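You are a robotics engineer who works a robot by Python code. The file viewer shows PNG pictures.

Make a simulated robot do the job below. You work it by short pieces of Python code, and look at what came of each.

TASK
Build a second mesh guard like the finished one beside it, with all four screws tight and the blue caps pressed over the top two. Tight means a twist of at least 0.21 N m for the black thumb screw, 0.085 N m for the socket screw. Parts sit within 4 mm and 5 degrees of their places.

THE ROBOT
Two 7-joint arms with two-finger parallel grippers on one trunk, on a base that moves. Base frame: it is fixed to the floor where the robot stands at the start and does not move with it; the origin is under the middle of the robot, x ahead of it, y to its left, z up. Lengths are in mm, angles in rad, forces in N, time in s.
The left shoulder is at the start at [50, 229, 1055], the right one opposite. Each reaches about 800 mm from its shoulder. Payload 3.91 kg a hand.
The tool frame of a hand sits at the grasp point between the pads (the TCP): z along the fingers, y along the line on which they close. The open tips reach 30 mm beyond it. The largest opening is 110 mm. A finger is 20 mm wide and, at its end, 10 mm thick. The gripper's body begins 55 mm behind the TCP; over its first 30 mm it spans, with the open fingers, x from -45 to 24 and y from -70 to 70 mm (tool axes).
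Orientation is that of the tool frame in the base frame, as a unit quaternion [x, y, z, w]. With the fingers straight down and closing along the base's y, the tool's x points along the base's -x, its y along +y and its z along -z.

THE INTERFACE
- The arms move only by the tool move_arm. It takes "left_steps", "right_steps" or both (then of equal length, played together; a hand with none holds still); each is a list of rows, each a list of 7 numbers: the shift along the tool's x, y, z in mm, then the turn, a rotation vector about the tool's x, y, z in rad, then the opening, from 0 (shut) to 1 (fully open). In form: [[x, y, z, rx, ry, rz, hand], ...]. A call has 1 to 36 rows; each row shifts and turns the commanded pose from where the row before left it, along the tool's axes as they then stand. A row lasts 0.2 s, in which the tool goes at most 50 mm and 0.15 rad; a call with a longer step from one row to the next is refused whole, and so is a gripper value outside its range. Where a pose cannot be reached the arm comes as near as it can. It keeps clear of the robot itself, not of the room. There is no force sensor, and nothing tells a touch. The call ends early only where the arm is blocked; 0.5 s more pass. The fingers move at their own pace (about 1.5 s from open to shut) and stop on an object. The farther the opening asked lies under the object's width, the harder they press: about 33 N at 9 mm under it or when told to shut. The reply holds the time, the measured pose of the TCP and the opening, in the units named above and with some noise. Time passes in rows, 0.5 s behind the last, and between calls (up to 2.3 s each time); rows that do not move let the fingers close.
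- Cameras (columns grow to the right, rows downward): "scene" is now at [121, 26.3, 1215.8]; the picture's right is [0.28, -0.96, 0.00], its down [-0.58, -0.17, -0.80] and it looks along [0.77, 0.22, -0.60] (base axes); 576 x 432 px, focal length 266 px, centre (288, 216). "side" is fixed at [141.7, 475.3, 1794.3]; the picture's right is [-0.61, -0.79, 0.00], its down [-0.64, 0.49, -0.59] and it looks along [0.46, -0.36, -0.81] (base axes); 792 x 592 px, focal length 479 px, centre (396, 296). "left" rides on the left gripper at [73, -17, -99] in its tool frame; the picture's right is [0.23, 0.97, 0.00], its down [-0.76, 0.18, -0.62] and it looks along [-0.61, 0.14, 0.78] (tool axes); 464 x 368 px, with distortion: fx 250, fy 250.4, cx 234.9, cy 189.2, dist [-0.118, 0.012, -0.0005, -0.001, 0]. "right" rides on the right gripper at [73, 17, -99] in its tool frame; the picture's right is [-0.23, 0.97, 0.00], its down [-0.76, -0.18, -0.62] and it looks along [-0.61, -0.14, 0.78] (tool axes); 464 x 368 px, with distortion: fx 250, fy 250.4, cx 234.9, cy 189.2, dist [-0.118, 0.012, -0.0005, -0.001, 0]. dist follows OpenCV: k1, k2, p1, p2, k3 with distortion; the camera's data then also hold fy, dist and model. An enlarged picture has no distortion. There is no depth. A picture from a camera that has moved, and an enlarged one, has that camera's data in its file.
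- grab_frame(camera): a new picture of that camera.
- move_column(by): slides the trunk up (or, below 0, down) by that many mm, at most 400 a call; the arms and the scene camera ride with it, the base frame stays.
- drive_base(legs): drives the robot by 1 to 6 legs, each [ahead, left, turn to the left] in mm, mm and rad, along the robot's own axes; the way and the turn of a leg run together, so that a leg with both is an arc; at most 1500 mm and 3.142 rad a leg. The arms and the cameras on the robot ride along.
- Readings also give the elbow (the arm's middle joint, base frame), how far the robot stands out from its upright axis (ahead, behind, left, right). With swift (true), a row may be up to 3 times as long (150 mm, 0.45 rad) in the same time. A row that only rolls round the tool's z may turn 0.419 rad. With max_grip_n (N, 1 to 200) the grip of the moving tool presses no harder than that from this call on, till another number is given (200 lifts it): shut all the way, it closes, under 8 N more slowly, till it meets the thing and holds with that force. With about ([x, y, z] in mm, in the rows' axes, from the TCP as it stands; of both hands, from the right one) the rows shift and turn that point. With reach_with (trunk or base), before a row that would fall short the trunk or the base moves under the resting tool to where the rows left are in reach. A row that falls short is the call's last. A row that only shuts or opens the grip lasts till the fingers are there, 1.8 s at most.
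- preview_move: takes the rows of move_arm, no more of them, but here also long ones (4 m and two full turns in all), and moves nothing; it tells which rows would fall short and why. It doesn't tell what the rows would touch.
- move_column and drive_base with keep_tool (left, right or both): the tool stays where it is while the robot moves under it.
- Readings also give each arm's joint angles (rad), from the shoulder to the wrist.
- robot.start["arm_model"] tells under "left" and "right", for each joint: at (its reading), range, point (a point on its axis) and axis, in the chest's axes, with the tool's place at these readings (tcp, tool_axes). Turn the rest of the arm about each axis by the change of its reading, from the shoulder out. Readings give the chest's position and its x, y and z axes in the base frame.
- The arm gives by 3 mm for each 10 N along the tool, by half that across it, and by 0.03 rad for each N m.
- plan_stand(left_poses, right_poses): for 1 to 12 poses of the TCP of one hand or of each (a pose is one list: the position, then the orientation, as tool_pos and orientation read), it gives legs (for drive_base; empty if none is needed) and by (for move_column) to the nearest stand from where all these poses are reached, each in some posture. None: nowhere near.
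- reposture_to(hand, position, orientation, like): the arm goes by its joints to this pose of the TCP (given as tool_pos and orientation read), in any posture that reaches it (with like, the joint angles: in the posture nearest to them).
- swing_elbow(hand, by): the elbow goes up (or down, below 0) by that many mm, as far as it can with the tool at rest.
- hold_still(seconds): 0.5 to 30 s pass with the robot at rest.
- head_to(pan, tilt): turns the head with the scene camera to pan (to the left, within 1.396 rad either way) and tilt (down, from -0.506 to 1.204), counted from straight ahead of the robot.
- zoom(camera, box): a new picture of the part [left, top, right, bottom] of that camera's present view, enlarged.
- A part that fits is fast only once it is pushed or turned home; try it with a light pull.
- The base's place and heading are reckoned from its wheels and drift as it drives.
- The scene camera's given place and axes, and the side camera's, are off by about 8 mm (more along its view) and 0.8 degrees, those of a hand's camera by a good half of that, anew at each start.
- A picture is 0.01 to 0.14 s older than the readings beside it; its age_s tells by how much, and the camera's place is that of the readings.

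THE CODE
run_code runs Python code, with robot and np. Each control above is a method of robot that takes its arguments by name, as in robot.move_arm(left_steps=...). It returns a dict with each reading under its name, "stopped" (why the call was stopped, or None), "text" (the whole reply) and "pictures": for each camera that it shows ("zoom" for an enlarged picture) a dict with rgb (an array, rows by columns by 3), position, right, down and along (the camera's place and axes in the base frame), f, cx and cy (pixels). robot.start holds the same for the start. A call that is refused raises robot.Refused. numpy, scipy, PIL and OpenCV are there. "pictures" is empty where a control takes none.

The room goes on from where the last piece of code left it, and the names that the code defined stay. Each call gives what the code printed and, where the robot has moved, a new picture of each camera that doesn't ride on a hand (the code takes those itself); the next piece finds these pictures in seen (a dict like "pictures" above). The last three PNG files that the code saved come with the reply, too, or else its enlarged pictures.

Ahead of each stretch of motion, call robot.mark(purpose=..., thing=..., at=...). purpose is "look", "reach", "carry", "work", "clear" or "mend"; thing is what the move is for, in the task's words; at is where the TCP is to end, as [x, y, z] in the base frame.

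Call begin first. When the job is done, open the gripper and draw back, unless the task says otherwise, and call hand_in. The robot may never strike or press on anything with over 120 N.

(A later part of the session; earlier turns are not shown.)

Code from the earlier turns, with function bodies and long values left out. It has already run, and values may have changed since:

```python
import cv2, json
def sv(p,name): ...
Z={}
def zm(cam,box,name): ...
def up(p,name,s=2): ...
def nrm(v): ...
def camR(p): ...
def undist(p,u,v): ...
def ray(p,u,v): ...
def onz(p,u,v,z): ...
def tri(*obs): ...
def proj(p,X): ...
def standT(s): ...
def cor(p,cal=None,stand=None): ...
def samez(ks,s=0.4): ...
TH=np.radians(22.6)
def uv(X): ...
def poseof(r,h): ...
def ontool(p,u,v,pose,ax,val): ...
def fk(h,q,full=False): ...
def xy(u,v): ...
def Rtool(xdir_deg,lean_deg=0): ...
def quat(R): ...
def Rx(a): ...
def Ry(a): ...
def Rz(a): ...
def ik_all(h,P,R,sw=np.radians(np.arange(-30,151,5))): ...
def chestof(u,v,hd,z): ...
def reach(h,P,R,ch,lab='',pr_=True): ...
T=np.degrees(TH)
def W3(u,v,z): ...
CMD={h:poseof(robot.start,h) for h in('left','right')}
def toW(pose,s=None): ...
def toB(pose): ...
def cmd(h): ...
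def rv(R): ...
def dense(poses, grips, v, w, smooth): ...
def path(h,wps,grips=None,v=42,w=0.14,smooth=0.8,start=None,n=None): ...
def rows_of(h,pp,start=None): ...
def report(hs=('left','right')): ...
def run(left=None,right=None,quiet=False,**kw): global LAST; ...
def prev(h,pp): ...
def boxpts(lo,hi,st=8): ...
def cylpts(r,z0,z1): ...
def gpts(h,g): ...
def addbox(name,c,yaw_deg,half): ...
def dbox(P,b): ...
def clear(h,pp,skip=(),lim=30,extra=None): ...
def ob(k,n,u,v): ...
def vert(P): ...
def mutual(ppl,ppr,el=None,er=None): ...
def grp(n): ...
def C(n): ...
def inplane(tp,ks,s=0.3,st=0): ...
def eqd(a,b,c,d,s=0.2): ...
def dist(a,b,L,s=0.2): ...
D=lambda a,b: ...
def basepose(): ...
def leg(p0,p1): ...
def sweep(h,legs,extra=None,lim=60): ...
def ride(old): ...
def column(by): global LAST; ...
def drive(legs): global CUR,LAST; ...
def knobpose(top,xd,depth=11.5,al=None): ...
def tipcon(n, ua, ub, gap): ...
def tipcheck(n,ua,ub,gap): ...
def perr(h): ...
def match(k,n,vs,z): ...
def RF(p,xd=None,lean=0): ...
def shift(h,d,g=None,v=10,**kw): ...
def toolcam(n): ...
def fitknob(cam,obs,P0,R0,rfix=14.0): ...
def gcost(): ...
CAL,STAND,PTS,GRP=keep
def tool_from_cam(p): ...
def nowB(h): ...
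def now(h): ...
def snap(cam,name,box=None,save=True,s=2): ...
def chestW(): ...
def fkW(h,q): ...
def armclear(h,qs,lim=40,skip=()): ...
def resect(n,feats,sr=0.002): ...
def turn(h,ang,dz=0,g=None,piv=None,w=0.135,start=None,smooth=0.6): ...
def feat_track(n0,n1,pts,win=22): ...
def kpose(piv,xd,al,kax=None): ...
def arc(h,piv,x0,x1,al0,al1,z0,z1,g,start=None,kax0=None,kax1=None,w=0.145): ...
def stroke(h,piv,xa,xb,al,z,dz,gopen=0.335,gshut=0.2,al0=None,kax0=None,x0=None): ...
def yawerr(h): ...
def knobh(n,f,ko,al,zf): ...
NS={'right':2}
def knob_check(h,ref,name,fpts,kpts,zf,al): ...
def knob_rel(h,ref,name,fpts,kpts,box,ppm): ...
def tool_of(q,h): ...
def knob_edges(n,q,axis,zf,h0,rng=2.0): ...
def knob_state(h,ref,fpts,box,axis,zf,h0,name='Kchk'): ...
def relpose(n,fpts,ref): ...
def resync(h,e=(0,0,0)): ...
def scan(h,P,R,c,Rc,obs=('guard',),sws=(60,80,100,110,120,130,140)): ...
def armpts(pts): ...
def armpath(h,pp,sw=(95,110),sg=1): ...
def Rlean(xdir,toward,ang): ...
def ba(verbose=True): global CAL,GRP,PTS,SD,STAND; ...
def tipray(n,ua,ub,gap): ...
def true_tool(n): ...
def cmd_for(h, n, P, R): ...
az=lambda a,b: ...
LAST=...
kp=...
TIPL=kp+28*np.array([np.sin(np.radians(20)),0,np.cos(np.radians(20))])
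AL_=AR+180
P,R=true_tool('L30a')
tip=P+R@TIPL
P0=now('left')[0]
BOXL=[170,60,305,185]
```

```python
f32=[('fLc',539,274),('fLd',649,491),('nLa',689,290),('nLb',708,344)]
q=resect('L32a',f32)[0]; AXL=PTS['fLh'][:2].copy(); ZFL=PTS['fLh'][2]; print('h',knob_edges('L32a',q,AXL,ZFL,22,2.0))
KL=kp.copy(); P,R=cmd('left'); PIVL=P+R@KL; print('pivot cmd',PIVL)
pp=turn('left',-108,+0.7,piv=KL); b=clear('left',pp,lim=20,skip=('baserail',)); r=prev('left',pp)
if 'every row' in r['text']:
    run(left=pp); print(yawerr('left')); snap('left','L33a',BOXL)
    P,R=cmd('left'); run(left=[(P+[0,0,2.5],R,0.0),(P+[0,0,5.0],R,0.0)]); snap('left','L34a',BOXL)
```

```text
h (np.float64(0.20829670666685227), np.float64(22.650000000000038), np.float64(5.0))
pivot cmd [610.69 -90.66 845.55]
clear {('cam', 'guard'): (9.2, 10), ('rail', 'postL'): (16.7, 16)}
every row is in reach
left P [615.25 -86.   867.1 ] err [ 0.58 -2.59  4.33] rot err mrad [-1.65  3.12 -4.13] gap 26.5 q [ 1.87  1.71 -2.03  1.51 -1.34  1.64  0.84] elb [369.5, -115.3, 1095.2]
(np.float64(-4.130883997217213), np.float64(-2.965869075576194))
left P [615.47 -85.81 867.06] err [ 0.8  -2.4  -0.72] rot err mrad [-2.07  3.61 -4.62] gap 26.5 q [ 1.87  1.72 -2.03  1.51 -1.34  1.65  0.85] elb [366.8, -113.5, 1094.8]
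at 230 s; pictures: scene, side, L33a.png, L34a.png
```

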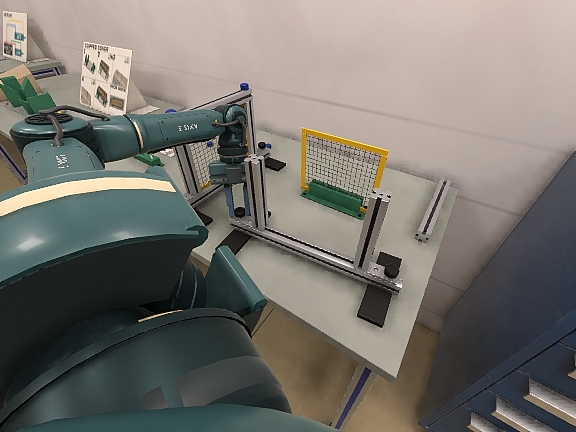

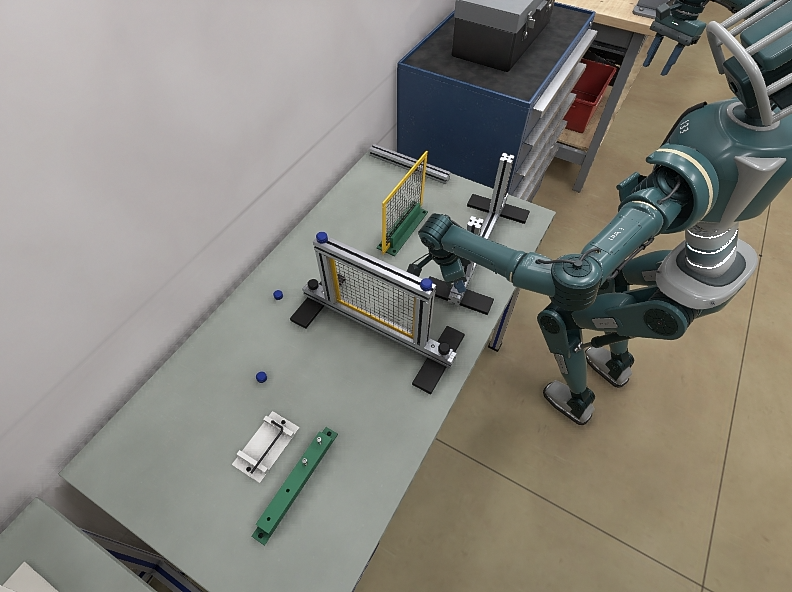

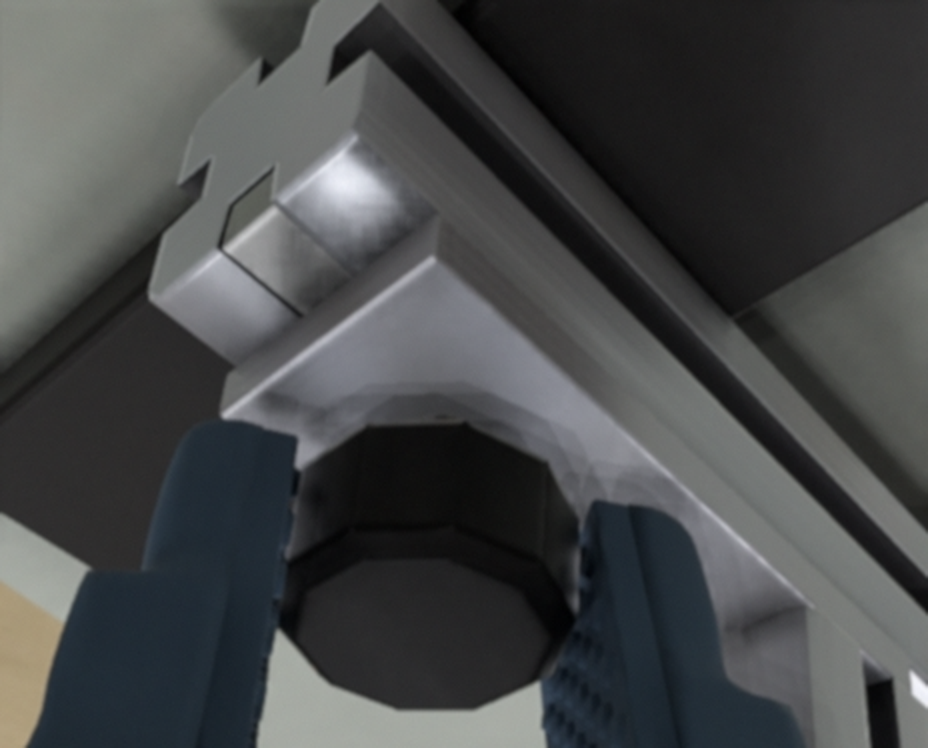

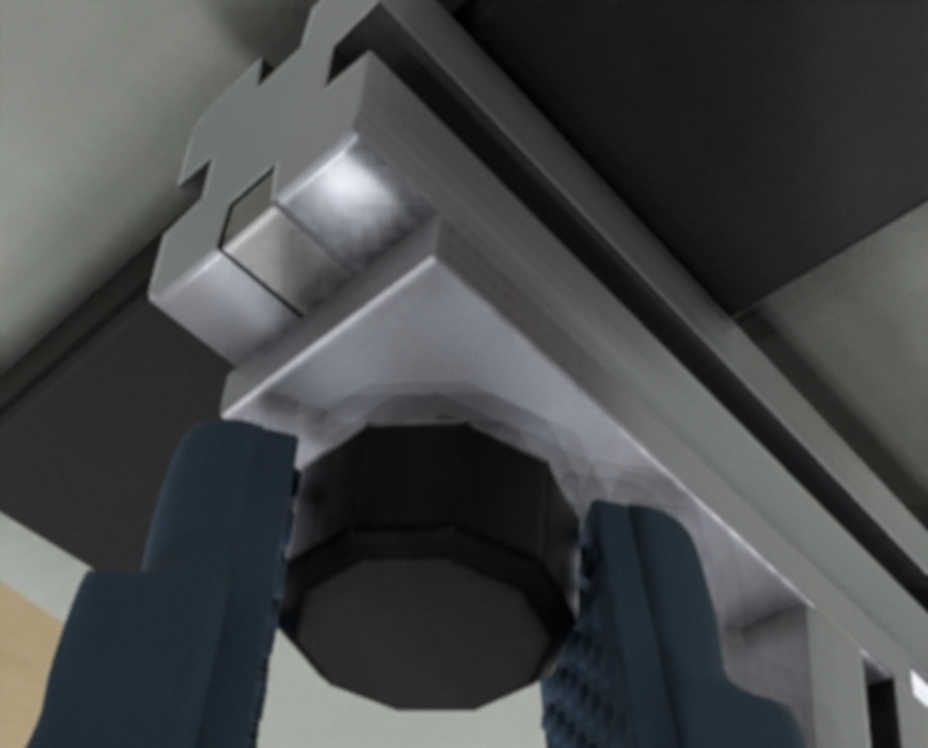

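```python
KAX2=np.array([-1.6,-0.2,21.0])
f33=[('fLc',223,415),('fLd',435,260),('nLa',224,245),('nLb',274,205)]
for k,u,v in f33: ob(k,'L33a',u,v)
for k,u,v in f32: ob(k,'L32a',u,v)
ba(False); AXL=PTS['fLh'][:2].copy(); ZFL=PTS['fLh'][2]
q=resect('L33a',f33)[0]; s,hprev,azp=knob_edges('L33a',q,AXL,ZFL,22,2.0); print('h',hprev,azp,s)
E0=np.array([0.7,-2.5,2.4]); NS['left']=1; first=True; ZL=ZFL+hprev-E0[2]
def left_strokes(n):
    global first,hprev,azp,ZL
    for i in range(n):
        pp=stroke('left',PIVL,AL_+54,AL_-56,19.5,ZL,0.3,gshut=0.175,al0=20 if first else None,kax0=KL if first else None); first=False
        run(left=pp,quiet=True); NS['left']+=1
        if LAST['stopped']: return
        ye=yawerr('left'); e=perr('left'); s,hh,az=knob_state('left','L33a',f33,BOXL,AXL,ZFL,hprev-0.3)
        print(NS['left'],len(pp),'lag',np.round(ye,1),'gap',LAST['left_finger_gap'],'err',e,'h %.2f az %.1f turned %.1f score %.2f'%(hh,az,(azp-az)%36,s))
        hprev,azp=hh,az; ZL-=0.305
        if np.linalg.norm((e-E0))>3 or ye[0]>12 or s<0.12: return
left_strokes(5)
```

```text
rms 0.75 [('L11a', 'pinR2', 2.4), ('d6', 'cap2', 2.1), ('l1', 'cap1', 2.1), ('C5d', 'cap1', 1.9)]
h 22.70000000000004 29.0 0.1713003458539936
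2 34 lag [-1.2 -2.5] gap 26.4 err [ 1.16 -3.14  0.39] h 21.20 az 24.5 turned 4.5 score 0.16
3 34 lag [-0.9 -2.5] gap 26.4 err [ 0.44 -2.52  0.65] h 21.20 az 28.5 turned 32.0 score 0.18
4 34 lag [-0.7 -2.2] gap 26.7 err [ 1.92 -1.31  0.  ] h 21.70 az 26.0 turned 2.5 score 0.23
5 34 lag [0.8 0.2] gap 26.6 err [ 2.2  -0.97  0.31] h 21.80 az 19.0 turned 7.0 score 0.25
6 34 lag [-1.8 -4. ] gap 26.2 err [ 1.59 -2.3   1.22] h 21.85 az 15.0 turned 4.0 score 0.28
at 269 s; pictures: scene, side, Kchk.png
```

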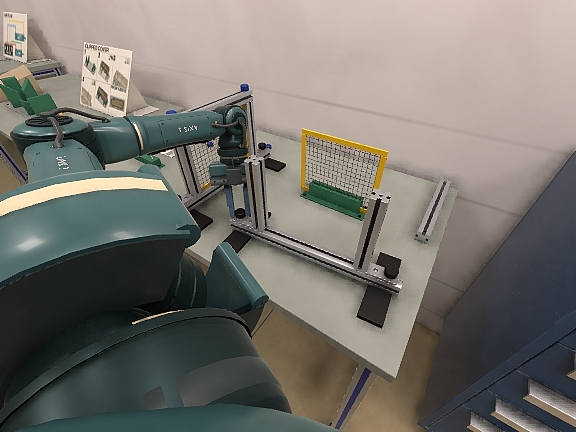

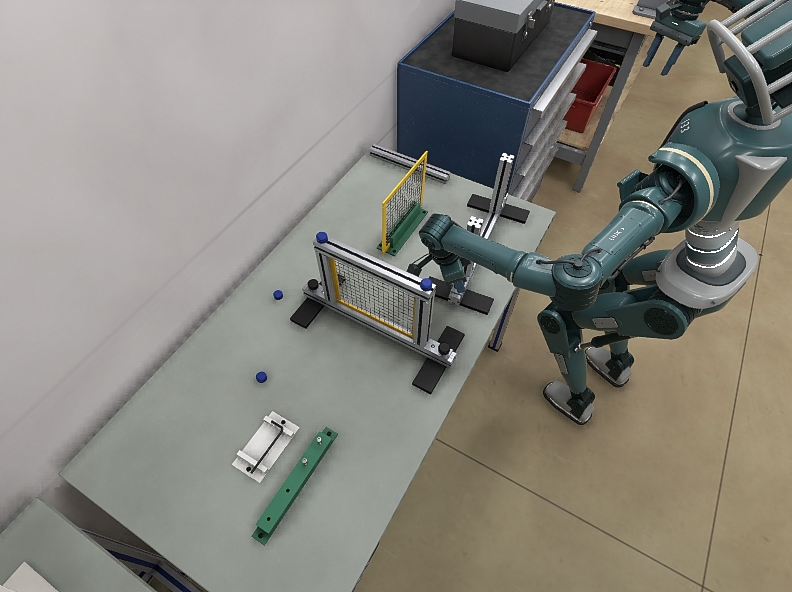

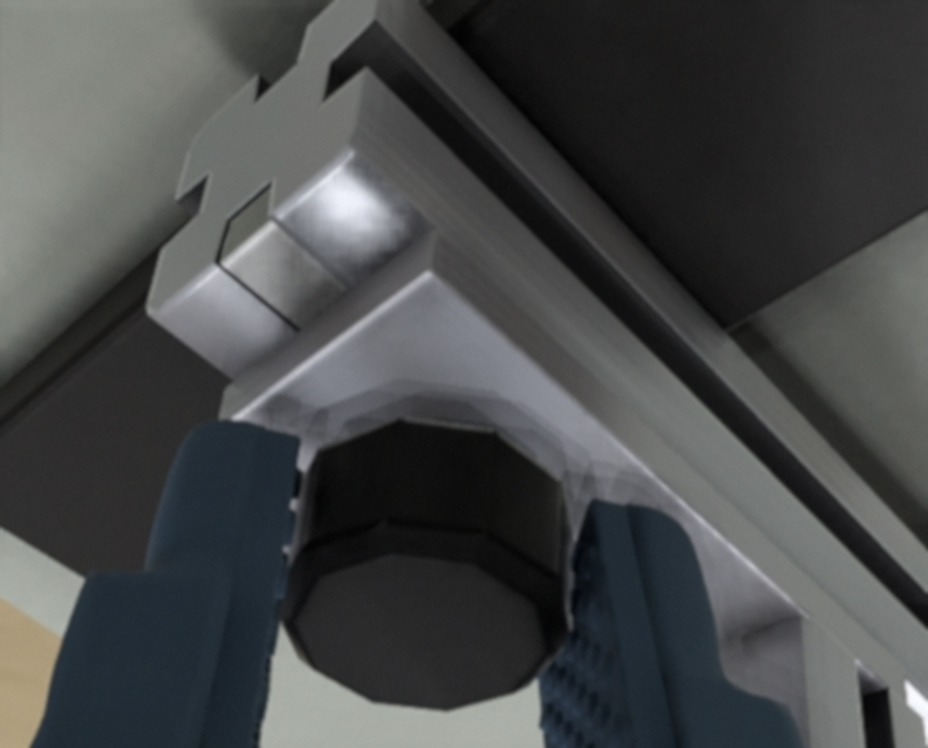

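```python
f33=[('fLd',435,260),('nLa',224,245),('nLb',274,205)]
q=resect('L33a',f33)[0]; print(knob_edges('L33a',q,AXL,ZFL,22,2.0))
s,hprev,azp=knob_state('left','L33a',f33,BOXL,AXL,ZFL,21.0); print(s,hprev,azp,ZL)
left_strokes(6)
```

```text
(np.float64(0.16964256281088713), np.float64(22.650000000000038), np.float64(29.0))
0.18221817533582432 20.40000000000001 28.5 847.5192442363269
7 34 lag [-2.8 -4.4] gap 26.1 err [ 0.89 -2.98  0.75] h 19.90 az 28.0 turned 0.5 score 0.17
8 34 lag [-2.4  0.9] gap 25.9 err [ 1.66 -2.6   0.04] h 19.75 az 10.0 turned 18.0 score 0.17
9 34 lag [-1.5  2.1] gap 25.9 err [ 1.95 -2.31 -0.29] h 19.50 az 27.5 turned 18.5 score 0.17
10 34 lag [-0.3 -1.1] gap 25.6 err [ 1.07 -2.29 -0.95] h 18.90 az 5.0 turned 22.5 score 0.16
at 301 s; pictures: scene, side, Kchk.png
```

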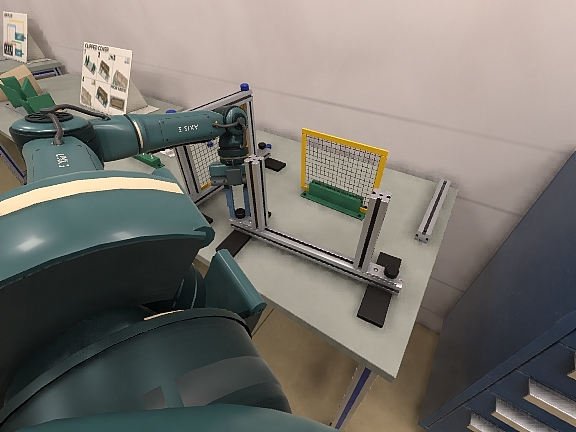

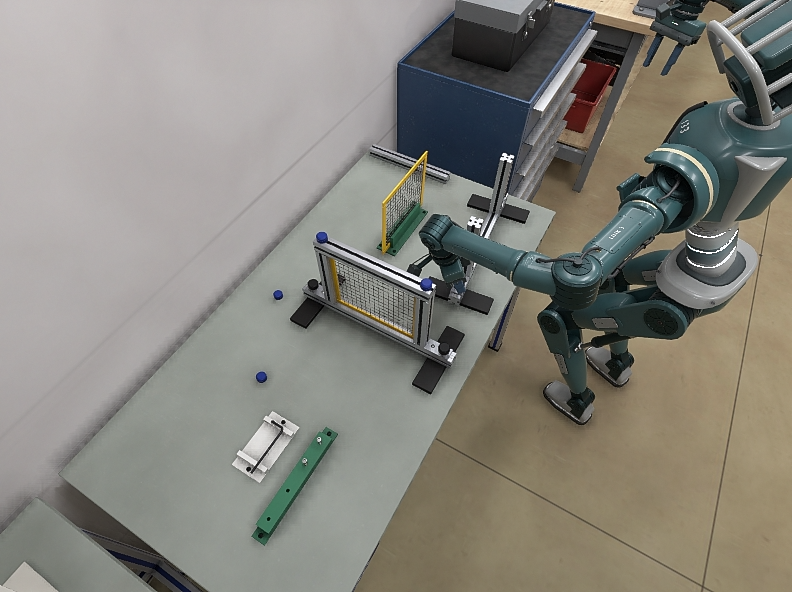

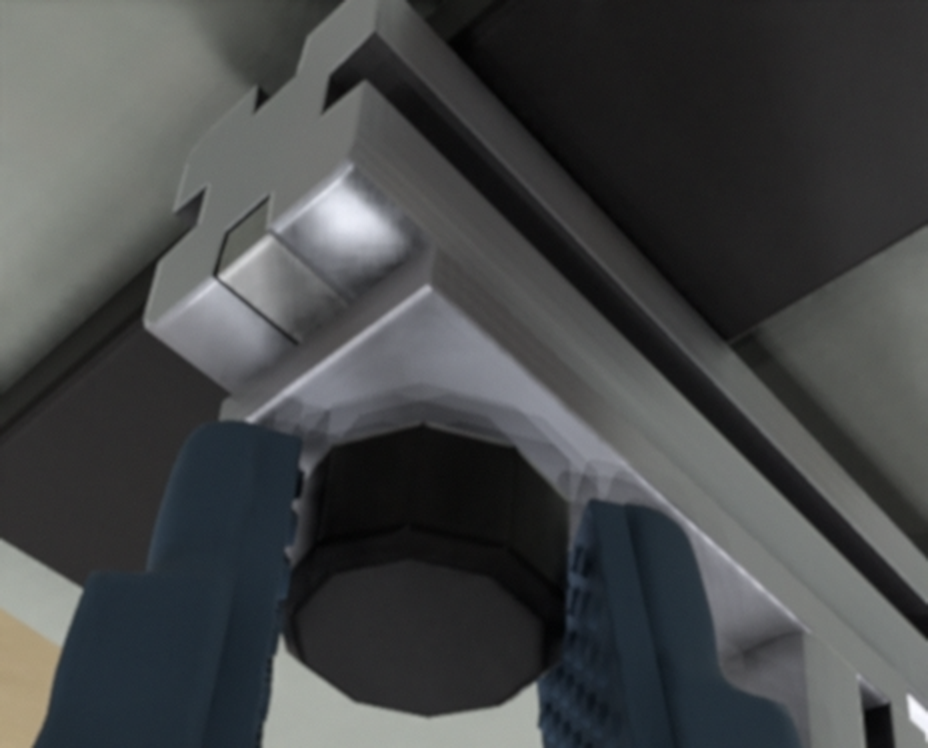

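```python
def ringv(n):
    # mean row of the knob's lower silhouette against the table, and of the foot corner
    g=cv2.cvtColor(Z[n]['rgb'],cv2.COLOR_RGB2GRAY).astype(float); vs=[]
    for x in range(185,245,2):
        col=g[335:372,x]; th=(col[:4].mean()+col[-4:].mean())/2; i=np.argmax(col>th); vs.append(335+i-1+(th-col[i-1])/(col[i]-col[i-1]))
    return 2*np.mean(vs)
def left_drop(n):
    tf=feat_track('L33a',n,[p[1:] for p in f33]); return ((ringv(n)-ringv('L33a'))-np.median(tf[:,1]))/9.0, ringv(n)-ringv('L33a')
print(left_drop('Kchk'))
CMD['left']=(CMD['left'][0]+[0,0,-2.6],CMD['left'][1])
def left_strokes(n):
    global ZL
    for i in range(n):
        pp=stroke('left',PIVL,AL_+54,AL_-56,19.5,ZL,0.3,gshut=0.175)
        run(left=pp,quiet=True); NS['left']+=1
        if LAST['stopped']: return
        ye=yawerr('left'); e=perr('left'); snap('left','Kchk',BOXL); dr,dv=left_drop('Kchk')
        print(NS['left'],'lag',np.round(ye,1),'gap',LAST['left_finger_gap'],'err',e,'drop %.2f knob row %.1f'%(dr,dv))
        ZL-=0.305
        if np.linalg.norm((e-E0))>3.5 or ye[0]>5 or dr<-4.9: return
left_strokes(6)
```

```text
(np.float64(-2.692391734209549), np.float64(3.723856921760216))
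11 lag [4.8 6. ] gap 25.7 err [ 1.   -2.99  2.33] drop -3.13 knob row -18.9
12 lag [6.1 4. ] gap 25.7 err [ 0.04 -1.23  0.96] drop -3.25 knob row -13.0
at 317 s; pictures: scene, side, Kchk.png
```

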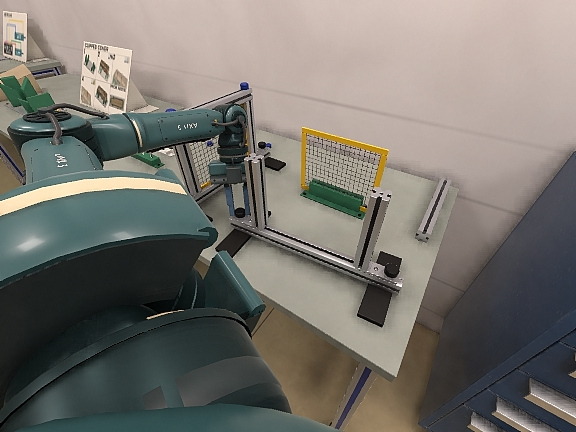

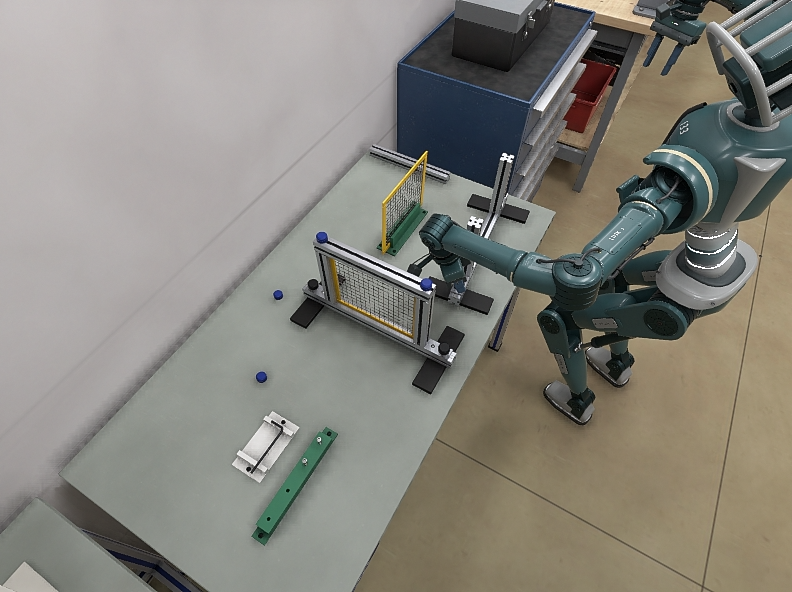

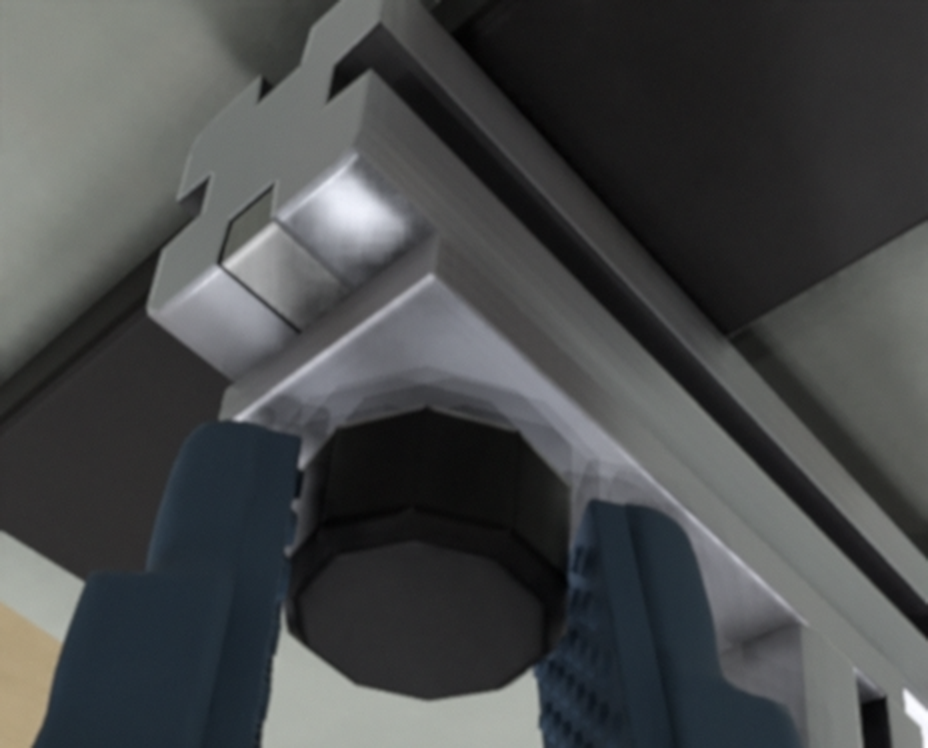

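```python
def left_strokes(n,lagmax=14):
    global ZL
    for i in range(n):
        pp=stroke('left',PIVL,AL_+53,AL_-55,19.5,ZL,0.3,gshut=0.175,x0=XE[0]); XE[0]=AL_-55
        run(left=pp,quiet=True); NS['left']+=1
        if LAST['stopped']: return
        ye=yawerr('left'); e=perr('left'); snap('left','Kchk',BOXL); dr,dv=left_drop('Kchk')
        print(NS['left'],'lag',np.round(ye,1),'gap',LAST['left_finger_gap'],'err',e,'drop %.2f knob row %.1f'%(dr,dv))
        ZL-=0.3
        if np.linalg.norm((e-E0))>3.8 or ye[0]>lagmax or dr<-4.75: return
XE=[AL_-56]; left_strokes(5)
```

```text
13 lag [3.2 4.1] gap 25.7 err [ 0.04 -3.4   2.16] drop -3.14 knob row -22.3
14 lag [4.9 4.8] gap 25.6 err [-0.06 -3.81  1.9 ] drop -3.09 knob row -21.6
15 lag [7.9 6.8] gap 25.6 err [ 1.37 -2.27  0.88] drop -3.42 knob row -14.6
16 lag [5.8 5.5] gap 25.6 err [ 2.8  -2.26 -0.55] drop -3.66 knob row -10.0
17 lag [13.5 12.5] gap 26.7 err [3.18 0.95 1.79] drop -4.80 knob row 12.4
at 356 s; pictures: scene, side, Kchk.png
```

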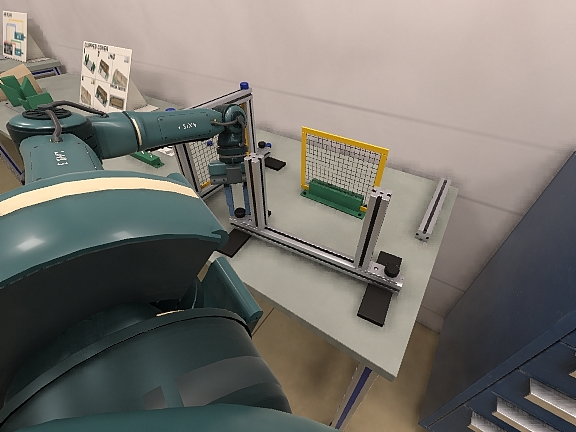

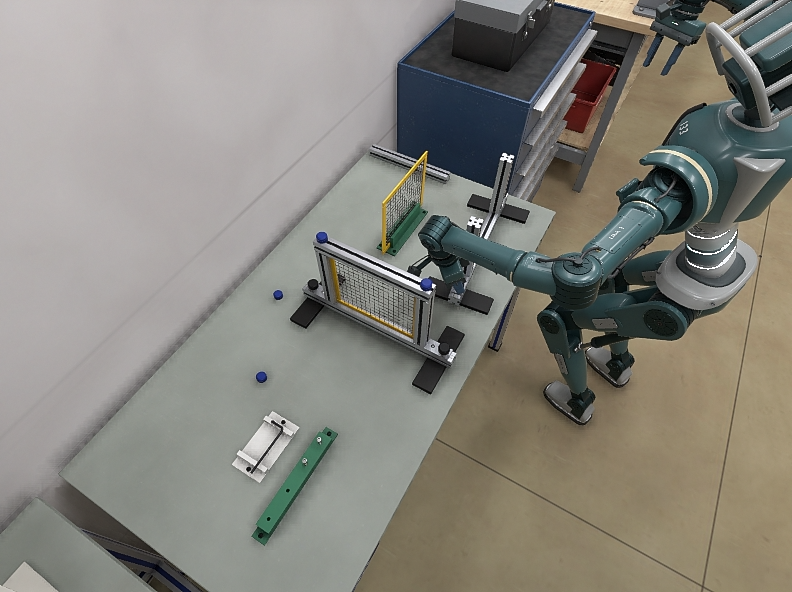

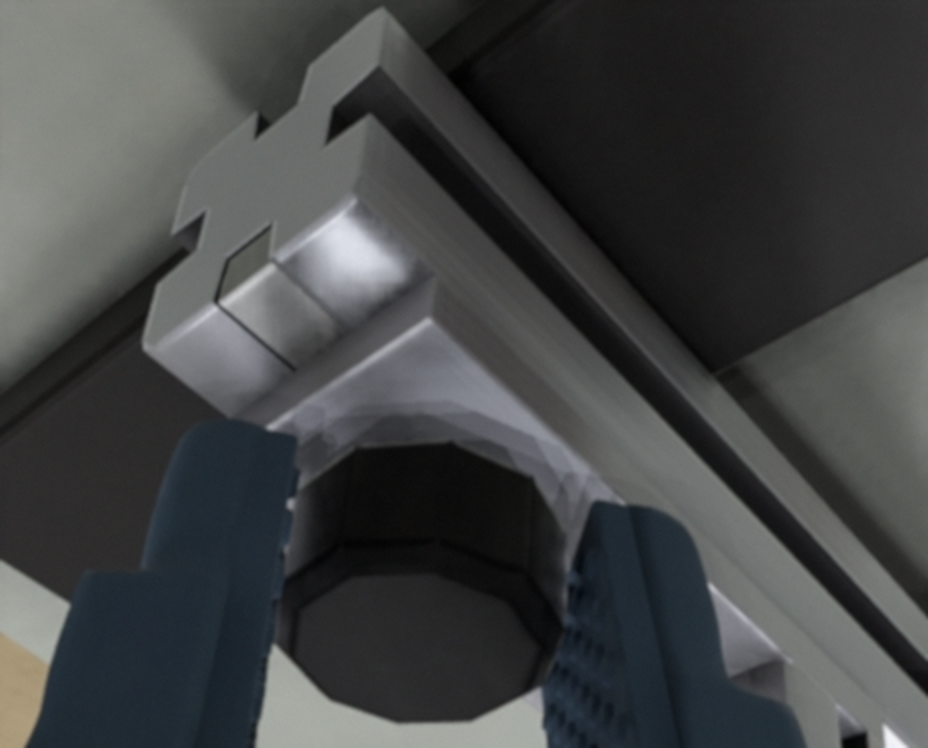

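```python
qa=np.array(LAST['left_joint angles']); Pa_,Ra=now('left'); Z['K35']=Z['Kchk']
P,R=cmd('left'); run(left=[(P,R,0.36)])
print('dq mrad',1000*(np.array(LAST['left_joint angles'])-qa),'spring',1000*rv(now('left')[1]@Ra.T),now('left')[0]-Pa_)
snap('left','K36',BOXL); snap('side','S36',[410,240,542,339]); snap('scene','C36',[195,175,291,247])
```

```text
left P [617.99 -82.99 863.68] err [3.32 0.14 0.23] rot err mrad [ 8.27 -1.56  3.96] gap 39.9 q [ 1.72  1.71 -1.9   1.51 -1.33  1.6   0.86] elb [369.9, -116.2, 1099.4]
dq mrad [-3. -3. -2.  2. -1. -2. -6.] spring [ 1.62  0.22 -9.57] [ 0.14 -0.81 -1.55]
at 356 s; pictures: scene, side, K36.png, S36.png, C36.png
```

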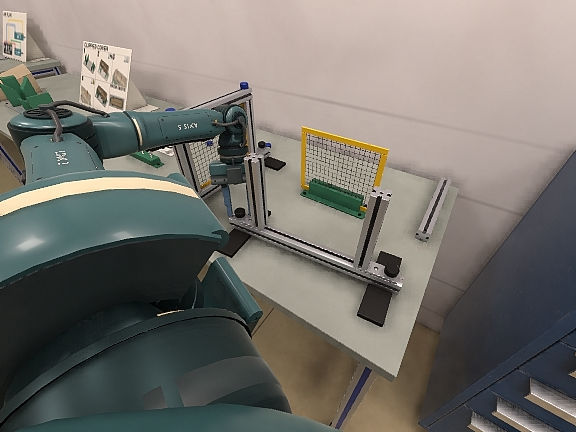

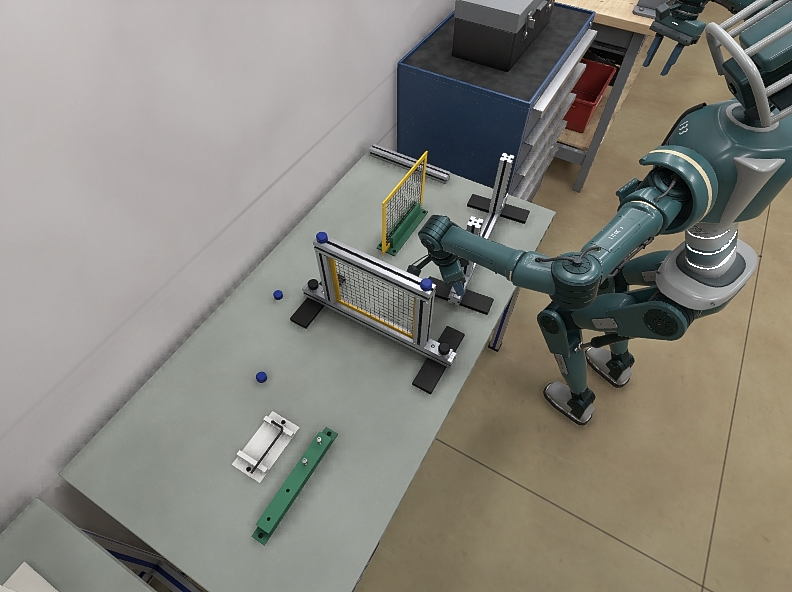

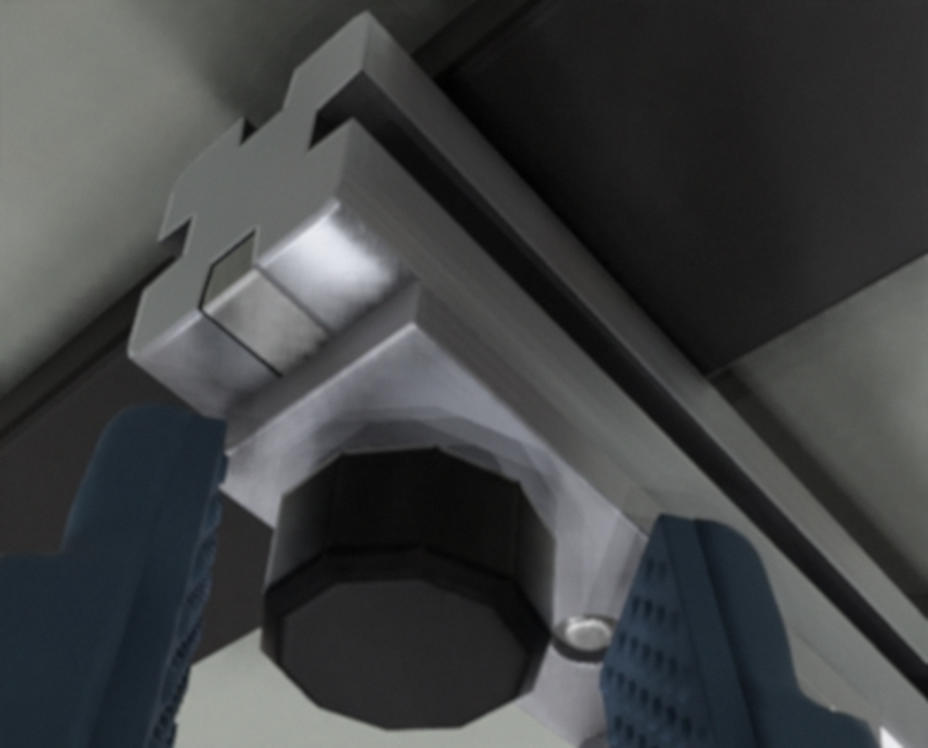

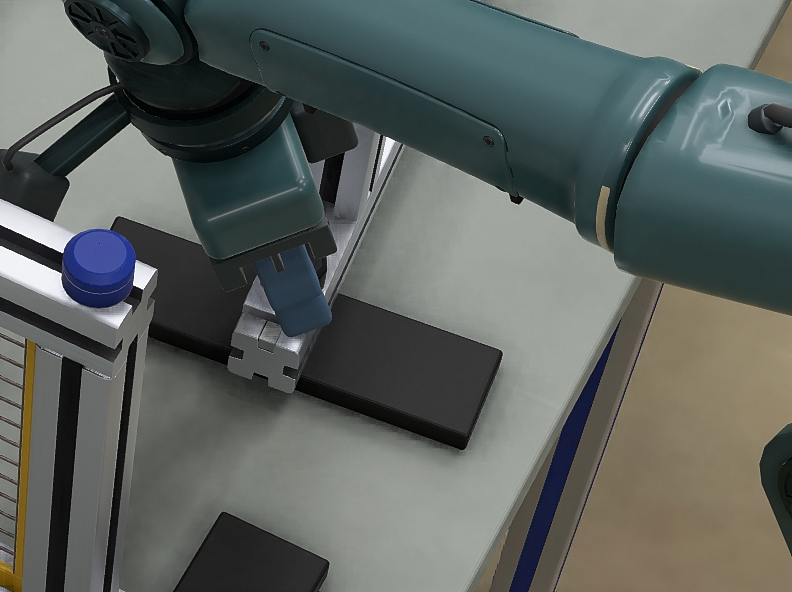

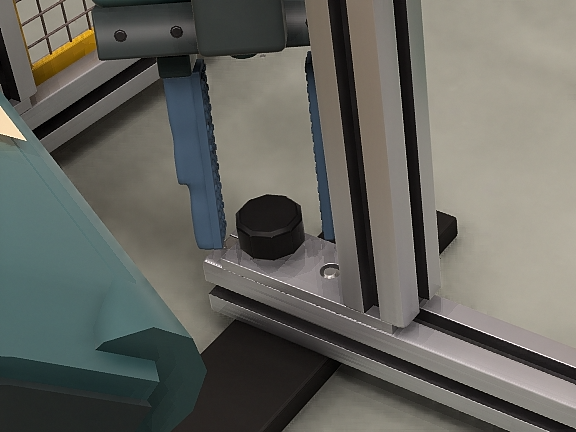

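```python
q=resect('K36',[('fLd',414,325),('nLa',204,307),('nLb',256,268),('fLp',587,634)])[0]; Pt,Rt=tool_of(q,'left')
ring=np.array([*PTS['fLh'][:2],ZFL+16.8]); print('ring in tool',Rt.T@(ring-Pt),'true-cmd',Pt-cmd('left')[0])
offs=Pt-cmd('left')[0]; piv=ring-offs; print(piv,PIVL,ZL)
back=path('left',[kpose(piv,AL_-45,19.5),kpose(piv,AL_-27,19.5)],0.36,smooth=0.45)
pp=back+[(*back[-1][:2],0.0)]+arc('left',piv,AL_-27,AL_-52,19.5,19.5,piv[2],piv[2],0.0,start=back[-1][:2],w=0.08)
clear('left',pp,lim=14); robot.mark(purpose='work',thing='black thumb screw',at=pp[-1][0].tolist())
run(left=pp); print(yawerr('left')); snap('left','K37',BOXL); qa=np.array(LAST['left_joint angles']); Pa_,Ra=now('left')
```

```text
ring in tool [-4.42 -1.17 20.42] true-cmd [ 4.24  0.17 -0.05]
[608.8  -92.32 845.59] [610.69 -90.66 845.55] 844.1892442363275
clear {('fing', 'baserail'): (1.3, 0), ('cam', 'guard'): (11.9, 6)}
left P [617.16 -84.55 865.2 ] err [4.78 0.04 0.34] rot err mrad [ 1.98 -2.   22.08] gap 25.2 q [ 1.71  1.73 -1.89  1.52 -1.31  1.59  0.92] elb [363.1, -114.1, 1099.4]
(np.float64(22.079661505551403), np.float64(21.79608178522057))
at 360 s; pictures: scene, side, K37.png
```

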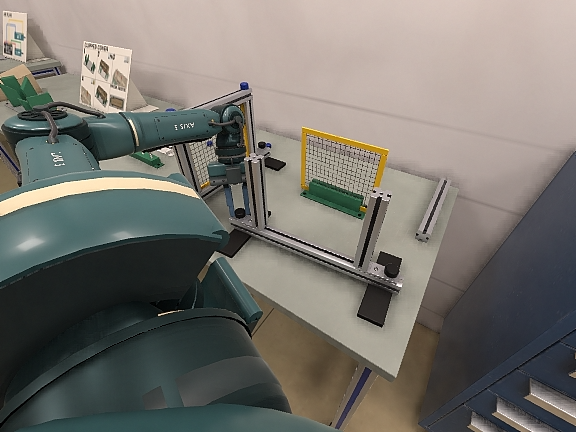

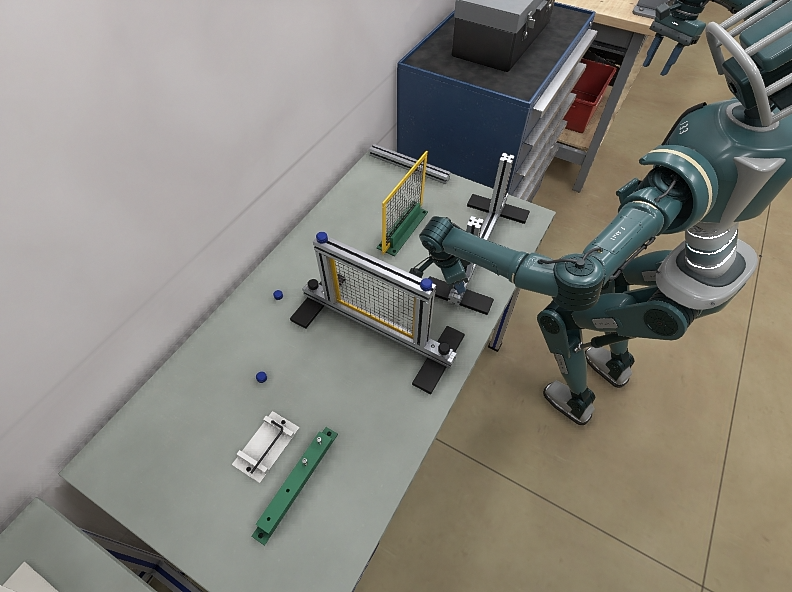

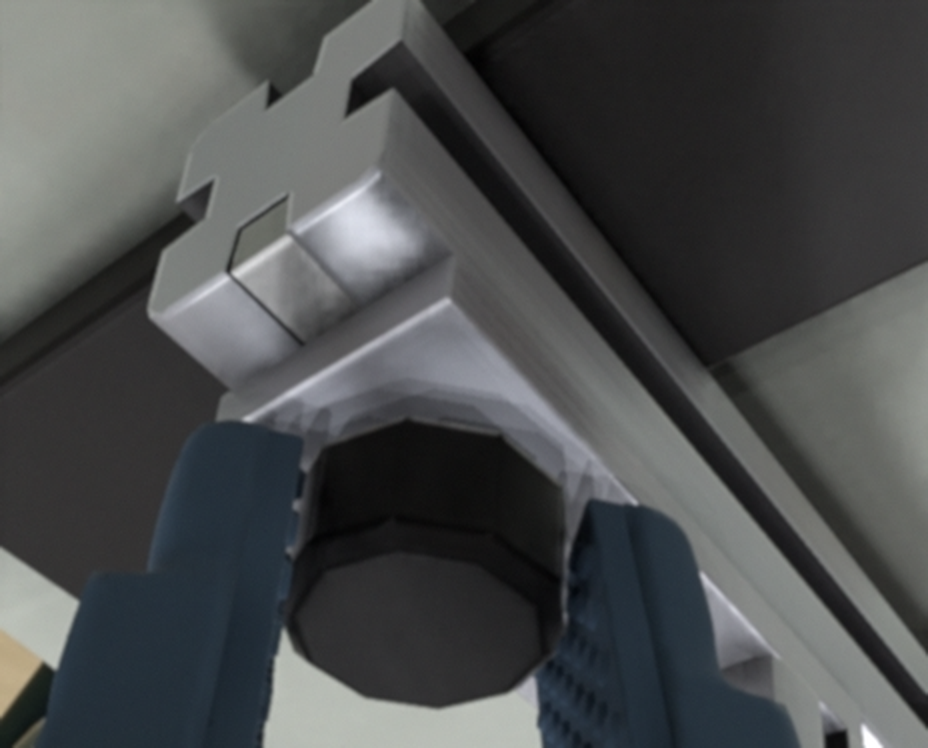

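```python
robot.mark(purpose='clear',thing='black thumb screw',at=RF([215,545,1000]).tolist())
P,R=cmd('left'); run(left=[(P,R,0.35)])
print('dq mrad',1000*(np.array(LAST['left_joint angles'])-qa),'spring',1000*rv(now('left')[1]@Ra.T))
resync('left',(1,-1,1))
P,R=cmd('left'); Pe,Re=RF([215,545,1000],172,10); fr=np.array([-np.cos(TH),-np.sin(TH),0]); lf=np.array([-np.sin(TH),np.cos(TH),0])
wps=[(P+[0,0,24],R),(P+[0,0,50]+fr*20+lf*5,Rtool(AL_-25,14)),(P+[0,0,85]+fr*55+lf*12,Rtool(AL_+15,10)),(Pe,Re)]
ppl=path('left',wps,0.3,v=[18,30,30,30]); ppl=[(a,b,0.35 if i<4 else g) for i,(a,b,g) in enumerate(ppl)]; print(len(ppl)); b=clear('left',ppl,lim=25,skip=('baserail',)); prev('left',ppl); armpath('left',ppl,sw=(75,90,105))
mid=(PTS['fLh']+PTS['holeR'])/2
for B in [(205,-450,0,1215),(205,-450,0,1260),(215,-470,0,1230)]:
    ch=chestof(*B); print('B',B)
    reach('right',W3(763,-460,985),Rtool(T+90,-15),ch,'panel pick')
    reach('right',np.array([*mid[:2],1235]),Rtool(AL_,-15),ch,'panel high')
    reach('right',np.array([*mid[:2],1015]),Rtool(AL_,-15),ch,'panel low')
    reach('right',W3(880,-712,806),Rtool(T,-40),ch,'rail pick')
    reach('right',np.array([*mid[:2],1040]),Rtool(AL_,-40),ch,'rail place')
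    reach('left',PTS['sock2']+[0,0,25],Rtool(200,0),ch,'sock2')
    reach('left',PTS['pRtop']+[0,0,105],Rtool(100,0),ch,'postR top')
    reach('left',np.array([640,-143,1070]),Rtool(100,0),ch,'postL top')
```

```text
left P [615.3  -84.95 865.82] err [ 2.92 -0.35  0.96] rot err mrad [ 1.05 -0.94  2.31] gap 38.4 q [ 1.71  1.73 -1.89  1.52 -1.31  1.59  0.9 ] elb [361.5, -115.3, 1100.2]
dq mrad [ -2.  -2.   0.  -2.  -2.   3. -17.] spring [ -0.92   1.06 -19.77]
19
clear {('rail', 'postL'): (18.7, 0), ('box', 'postL'): (20.9, 4), ('fing', 'postL'): (14.5, 0), ('cam', 'guard'): (18.2, 6)}
every row is in reach
arm clear {}
B (205, -450, 0, 1215)
panel pick right L=538  | q6+1 sw 5..150 q7 -1.1..-1.1 q@80 [ 1.4  0.2 -1.4  1.1 -1.6  1.4 -0.7] | q6-1 sw -14..150 q7 1.9..2.1 q@70 [ 1.3  0.2 -1.3  1.1  1.4 -1.5  2.4]
panel high right L=383  | q6+1 sw 65..150 q7 -0.1..-0.9 q@105 [-0.9  2.5  1.5  1.9 -0.9  1.4 -0.3] | q6-1 sw 85..145 q7 3.0..2.3 q@110 [ 2.3  0.6 -1.7  1.9  2.3 -1.4  2.8]
panel low right L=325  | q6+1 sw 45..150 q7 -0.3..-0.7 q@100 [ 1.7  0.6 -1.8  2.2 -1.5  1.1 -0.2] | q6-1 sw 45..150 q7 2.8..2.5 q@100 [ 1.7  0.6 -1.8  2.2  1.7 -1.1  3. ]
rail pick right L=569  | q6+1 sw 29..140 q7 0.2..1.4 q@85 [ 1.   0.5 -1.4  0.9 -2.4  0.6  0.8] | q6-1 sw -29..140 q7 2.7..-1.8 q@70 [ 0.9  0.5 -1.1  0.9  0.7 -0.7 -2.5]
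rail place right L=312  | q6+1 sw 20..135 q7 -0.5..-1.3 q@90 [ 1.5  0.9 -1.6  2.2 -1.4  0.9 -0.5] | q6-1 sw 20..130 q7 2.6..2.0 q@85 [ 1.4  0.9 -1.5  2.2  1.7 -1.   2.7]
sock2 left L=595  | q6+1 sw -29..145 q7 2.1..2.4 q@75 [ 0.8  1.1 -0.7  0.6 -1.9  1.4  2.5] | q6-1 sw -29..145 q7 -1.1..-0.7 q@59 [ 0.7  1.  -0.4  0.6  1.  -1.4 -0.7]
postR top left L=515  | q6+1 sw 65..145 q7 2.9..2.7 q@105 [ 1.9 -0.3 -1.6  1.3 -1.3  1.6  2.9] | q6-1 sw 65..145 q7 -0.2..-0.5 q@105 [ 1.9 -0.3 -1.6  1.3  1.9 -1.6 -0.2]
postL top left L=325  | q6+1 sw 70..150 q7 3.0..2.5 q@110 [ 2.   0.5 -1.8  2.2 -1.3  1.3  2.9] | q6-1 sw 70..150 q7 -0.2..-0.6 q@110 [ 2.   0.5 -1.8  2.2  1.9 -1.3 -0.2]
B (205, -450, 0, 1260)
panel pick right L=543  | q6+1 sw 5..145 q7 -1.1..-1.0 q@75 [ 1.3  0.2 -1.4  1.1 -1.7  1.4 -0.7] | q6-1 sw -14..145 q7 1.8..2.1 q@65 [ 1.2  0.2 -1.2  1.1  1.3 -1.5  2.4]
panel high right L=362  | q6+1 sw 59..150 q7 -0.0..-0.9 q@105 [-1.   2.5  1.5  2.  -1.   1.3 -0.3] | q6-1 sw 85..150 q7 3.0..2.3 q@115 [ 2.3  0.6 -1.9  2.   2.3 -1.2  2.7]
panel low right L=331  | q6+1 sw 40..145 q7 -0.4..-0.4 q@95 [ 1.5  0.6 -1.8  2.1 -1.7  1.1 -0.2] | q6-1 sw 40..145 q7 2.7..2.7 q@95 [ 1.5  0.6 -1.8  2.1  1.5 -1.1  3. ]
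rail pick right L=591  | q6+1 sw 25..145 q7 0.1..1.2 q@85 [ 1.   0.4 -1.4  0.6 -2.3  0.5  0.7] | q6-1 sw -29..145 q7 2.8..-2.0 q@75 [ 0.9  0.4 -1.3  0.6  0.7 -0.5 -2.6]
rail place right L=320  | q6+1 sw 14..135 q7 -0.7..-1.4 q@80 [ 1.2  0.9 -1.4  2.2 -1.5  1.  -0.5] | q6-1 sw 14..135 q7 2.4..1.7 q@80 [ 1.2  0.9 -1.4  2.2  1.6 -1.   2.6]
sock2 left L=610  | q6+1 sw -29..150 q7 2.1..2.3 q@80 [ 0.9  0.9 -0.9  0.3 -1.8  1.2  2.3] | q6-1 sw -29..150 q7 -1.0..-0.9 q@59 [ 0.9  0.9 -0.5  0.3  1.  -1.3 -0.8]
postR top left L=510  | q6+1 sw 55..140 q7 2.9..2.7 q@100 [ 1.8 -0.3 -1.6  1.3 -1.4  1.5  2.9] | q6-1 sw 55..140 q7 -0.3..-0.4 q@100 [ 1.8 -0.3 -1.6  1.3  1.8 -1.5 -0.2]
postL top left L=322  | q6+1 sw 65..150 q7 2.9..2.6 q@110 [ 1.9  0.5 -1.9  2.2 -1.4  1.3  2.9] | q6-1 sw 65..150 q7 -0.2..-0.5 q@110 [ 1.9  0.5 -1.9  2.2  1.7 -1.3 -0.2]
B (215, -470, 0, 1230)
panel pick right L=536  | q6+1 sw 5..150 q7 -1.1..-1.0 q@80 [ 1.4  0.2 -1.4  1.1 -1.6  1.4 -0.7] | q6-1 sw -10..150 q7 1.9..2.1 q@70 [ 1.3  0.2 -1.3  1.1  1.4 -1.5  2.5]
panel high right L=375  | q6+1 sw 59..150 q7 0.0..-0.8 q@105 [ 2.2  0.5 -1.6  2.  -0.9  1.4 -0.2] | q6-1 sw 95..145 q7 3.0..2.4 q@119 [ 2.4  0.5 -1.9  2.   2.4 -1.2  2.7]
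panel low right L=326  | q6+1 sw 45..150 q7 -0.3..-0.5 q@100 [ 1.7  0.6 -1.8  2.1 -1.6  1.1 -0.1] | q6-1 sw 45..150 q7 2.9..2.6 q@125 [ 2.1  0.4 -2.2  2.1  1.8 -0.7  3. ]
rail pick right L=566  | q6+1 sw 35..140 q7 0.3..1.6 q@90 [ 1.1  0.5 -1.6  0.9 -2.4  0.6  0.9] | q6-1 sw -29..140 q7 2.8..-1.6 q@70 [ 0.9  0.4 -1.2  0.9  0.6 -0.7 -2.4]
rail place right L=309  | q6+1 sw 14..140 q7 -0.6..-1.6 q@85 [ 1.4  0.8 -1.5  2.2 -1.5  0.9 -0.4] | q6-1 sw 14..135 q7 2.6..1.9 q@80 [ 1.2  0.8 -1.4  2.2  1.6 -1.   2.8]
sock2 left L=609  | q6+1 sw -29..150 q7 2.1..2.3 q@80 [ 0.9  1.  -0.9  0.3 -1.8  1.3  2.3] | q6-1 sw -29..150 q7 -1.1..-0.9 q@59 [ 0.9  0.9 -0.5  0.3  1.  -1.3 -0.8]
postR top left L=491  | q6+1 sw 65..150 q7 3.0..2.6 q@110 [ 1.9 -0.2 -1.7  1.4 -1.2  1.5  2.9] | q6-1 sw 65..150 q7 -0.2..-0.5 q@110 [ 1.9 -0.2 -1.7  1.4  1.9 -1.5 -0.2]
postL top left L=305  | q6+1 sw 70..150 q7 3.0..2.6 q@110 [-1.1  2.6  1.3  2.2 -1.3  1.3  2.9] | q6-1 sw 70..150 q7 -0.2..-0.6 q@110 [-1.1  2.6  1.3  2.2  1.8 -1.3 -0.2]
at 361 s; pictures: scene, side
```

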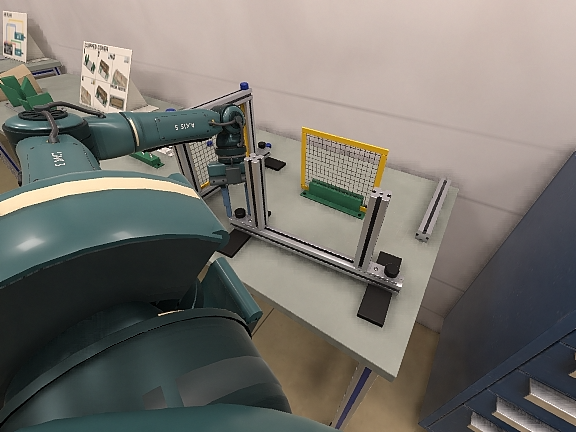

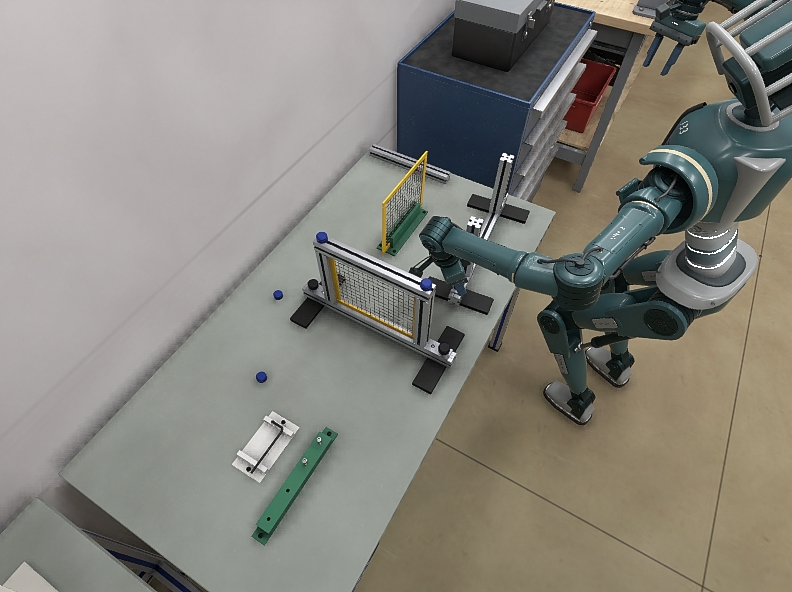

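```python
run(left=ppl)
robot.mark(purpose='reach',thing='mesh panel',at=W3(763,-460,985).tolist())
column(88)
Lm=(*xy(85,-660),TH+np.radians(-6)); B_=(*xy(205,-450),TH); lg=[leg(basepose(),Lm),leg(Lm,B_)]; print(lg)
bl=sweep('left',lg,None,90); br=sweep('right',lg,None,90)
if all(v[0]>38 for v in list(bl.values())+list(br.values())):
    drive(lg); report()
    LAST=robot.head_to(pan=0.0,tilt=0.85)
```

```text
left P [ 553.01  -97.56 1001.05] err [2.   0.62 1.05] rot err mrad [ 2.96 -0.47 -0.17] gap 32.7 q [ 1.66  2.14 -1.35  2.02 -1.45  1.69  2.91] elb [242.1, -156.9, 1101.6]
None [366.2, -653.0, 1195.9]
[[-15.686128685325398, 79.45040791867777, 0.24474357415957043], [108.89474339305514, 216.0912412482633, 0.10471975511965975]]
clear {('fing', 'postL'): (82.1, 0)}
clear {}
time_s: 370.7
left_tool_pos: [352.0, 255.7, 1087.0]
left_orientation: [-0.132, 0.987, 0.012, 0.086]
left_finger_gap: 32.7
left_joint angles: [1.649, 2.14, -1.342, 2.023, -1.438, 1.684, 2.906]
left_elbow: [78.3, 84.8, 1190.9]
right_tool_pos: [744.6, -377.7, 1227.7]
right_orientation: [0.561, 0.824, 0.049, -0.07]
right_finger_gap: 43.9
right_joint angles: [2.026, 0.958, -1.321, 2.037, -0.965, 1.813, -0.297]
right_elbow: [756.3, -680.3, 1286.5]
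trunk travel left (down, up): [-417.0, 86.0]
robot x, y, heading: [363.9, -332.2, 0.398]
stands out: [387.0, 295.0, 609.0, 536.0]
chest position: [365.9, -332.8, 1197.3]
chest axes: [[0.9211, 0.3894, -0.0001], [-0.3894, 0.9211, -0.0003], [0.0, 0.0004, 1.0]]
head pan, tilt: [0.951, 0.719]
left P [ 348.98  255.34 1088.5 ] err [2.57 0.24 1.4 ] rot err mrad [ 6.75 -0.34 -1.44] gap 32.7 q [ 1.65  2.14 -1.34  2.02 -1.44  1.68  2.91] elb [78.3, 84.8, 1190.9]
right P [ 737.68 -379.   1227.74] err [-0.87  0.81  1.25] rot err mrad [ 2.04 -0.92  2.72] gap 43.9 q [ 2.03  0.96 -1.32  2.04 -0.96  1.81 -0.3 ] elb [756.3, -680.3, 1286.5]
at 372 s; pictures: scene, side
```

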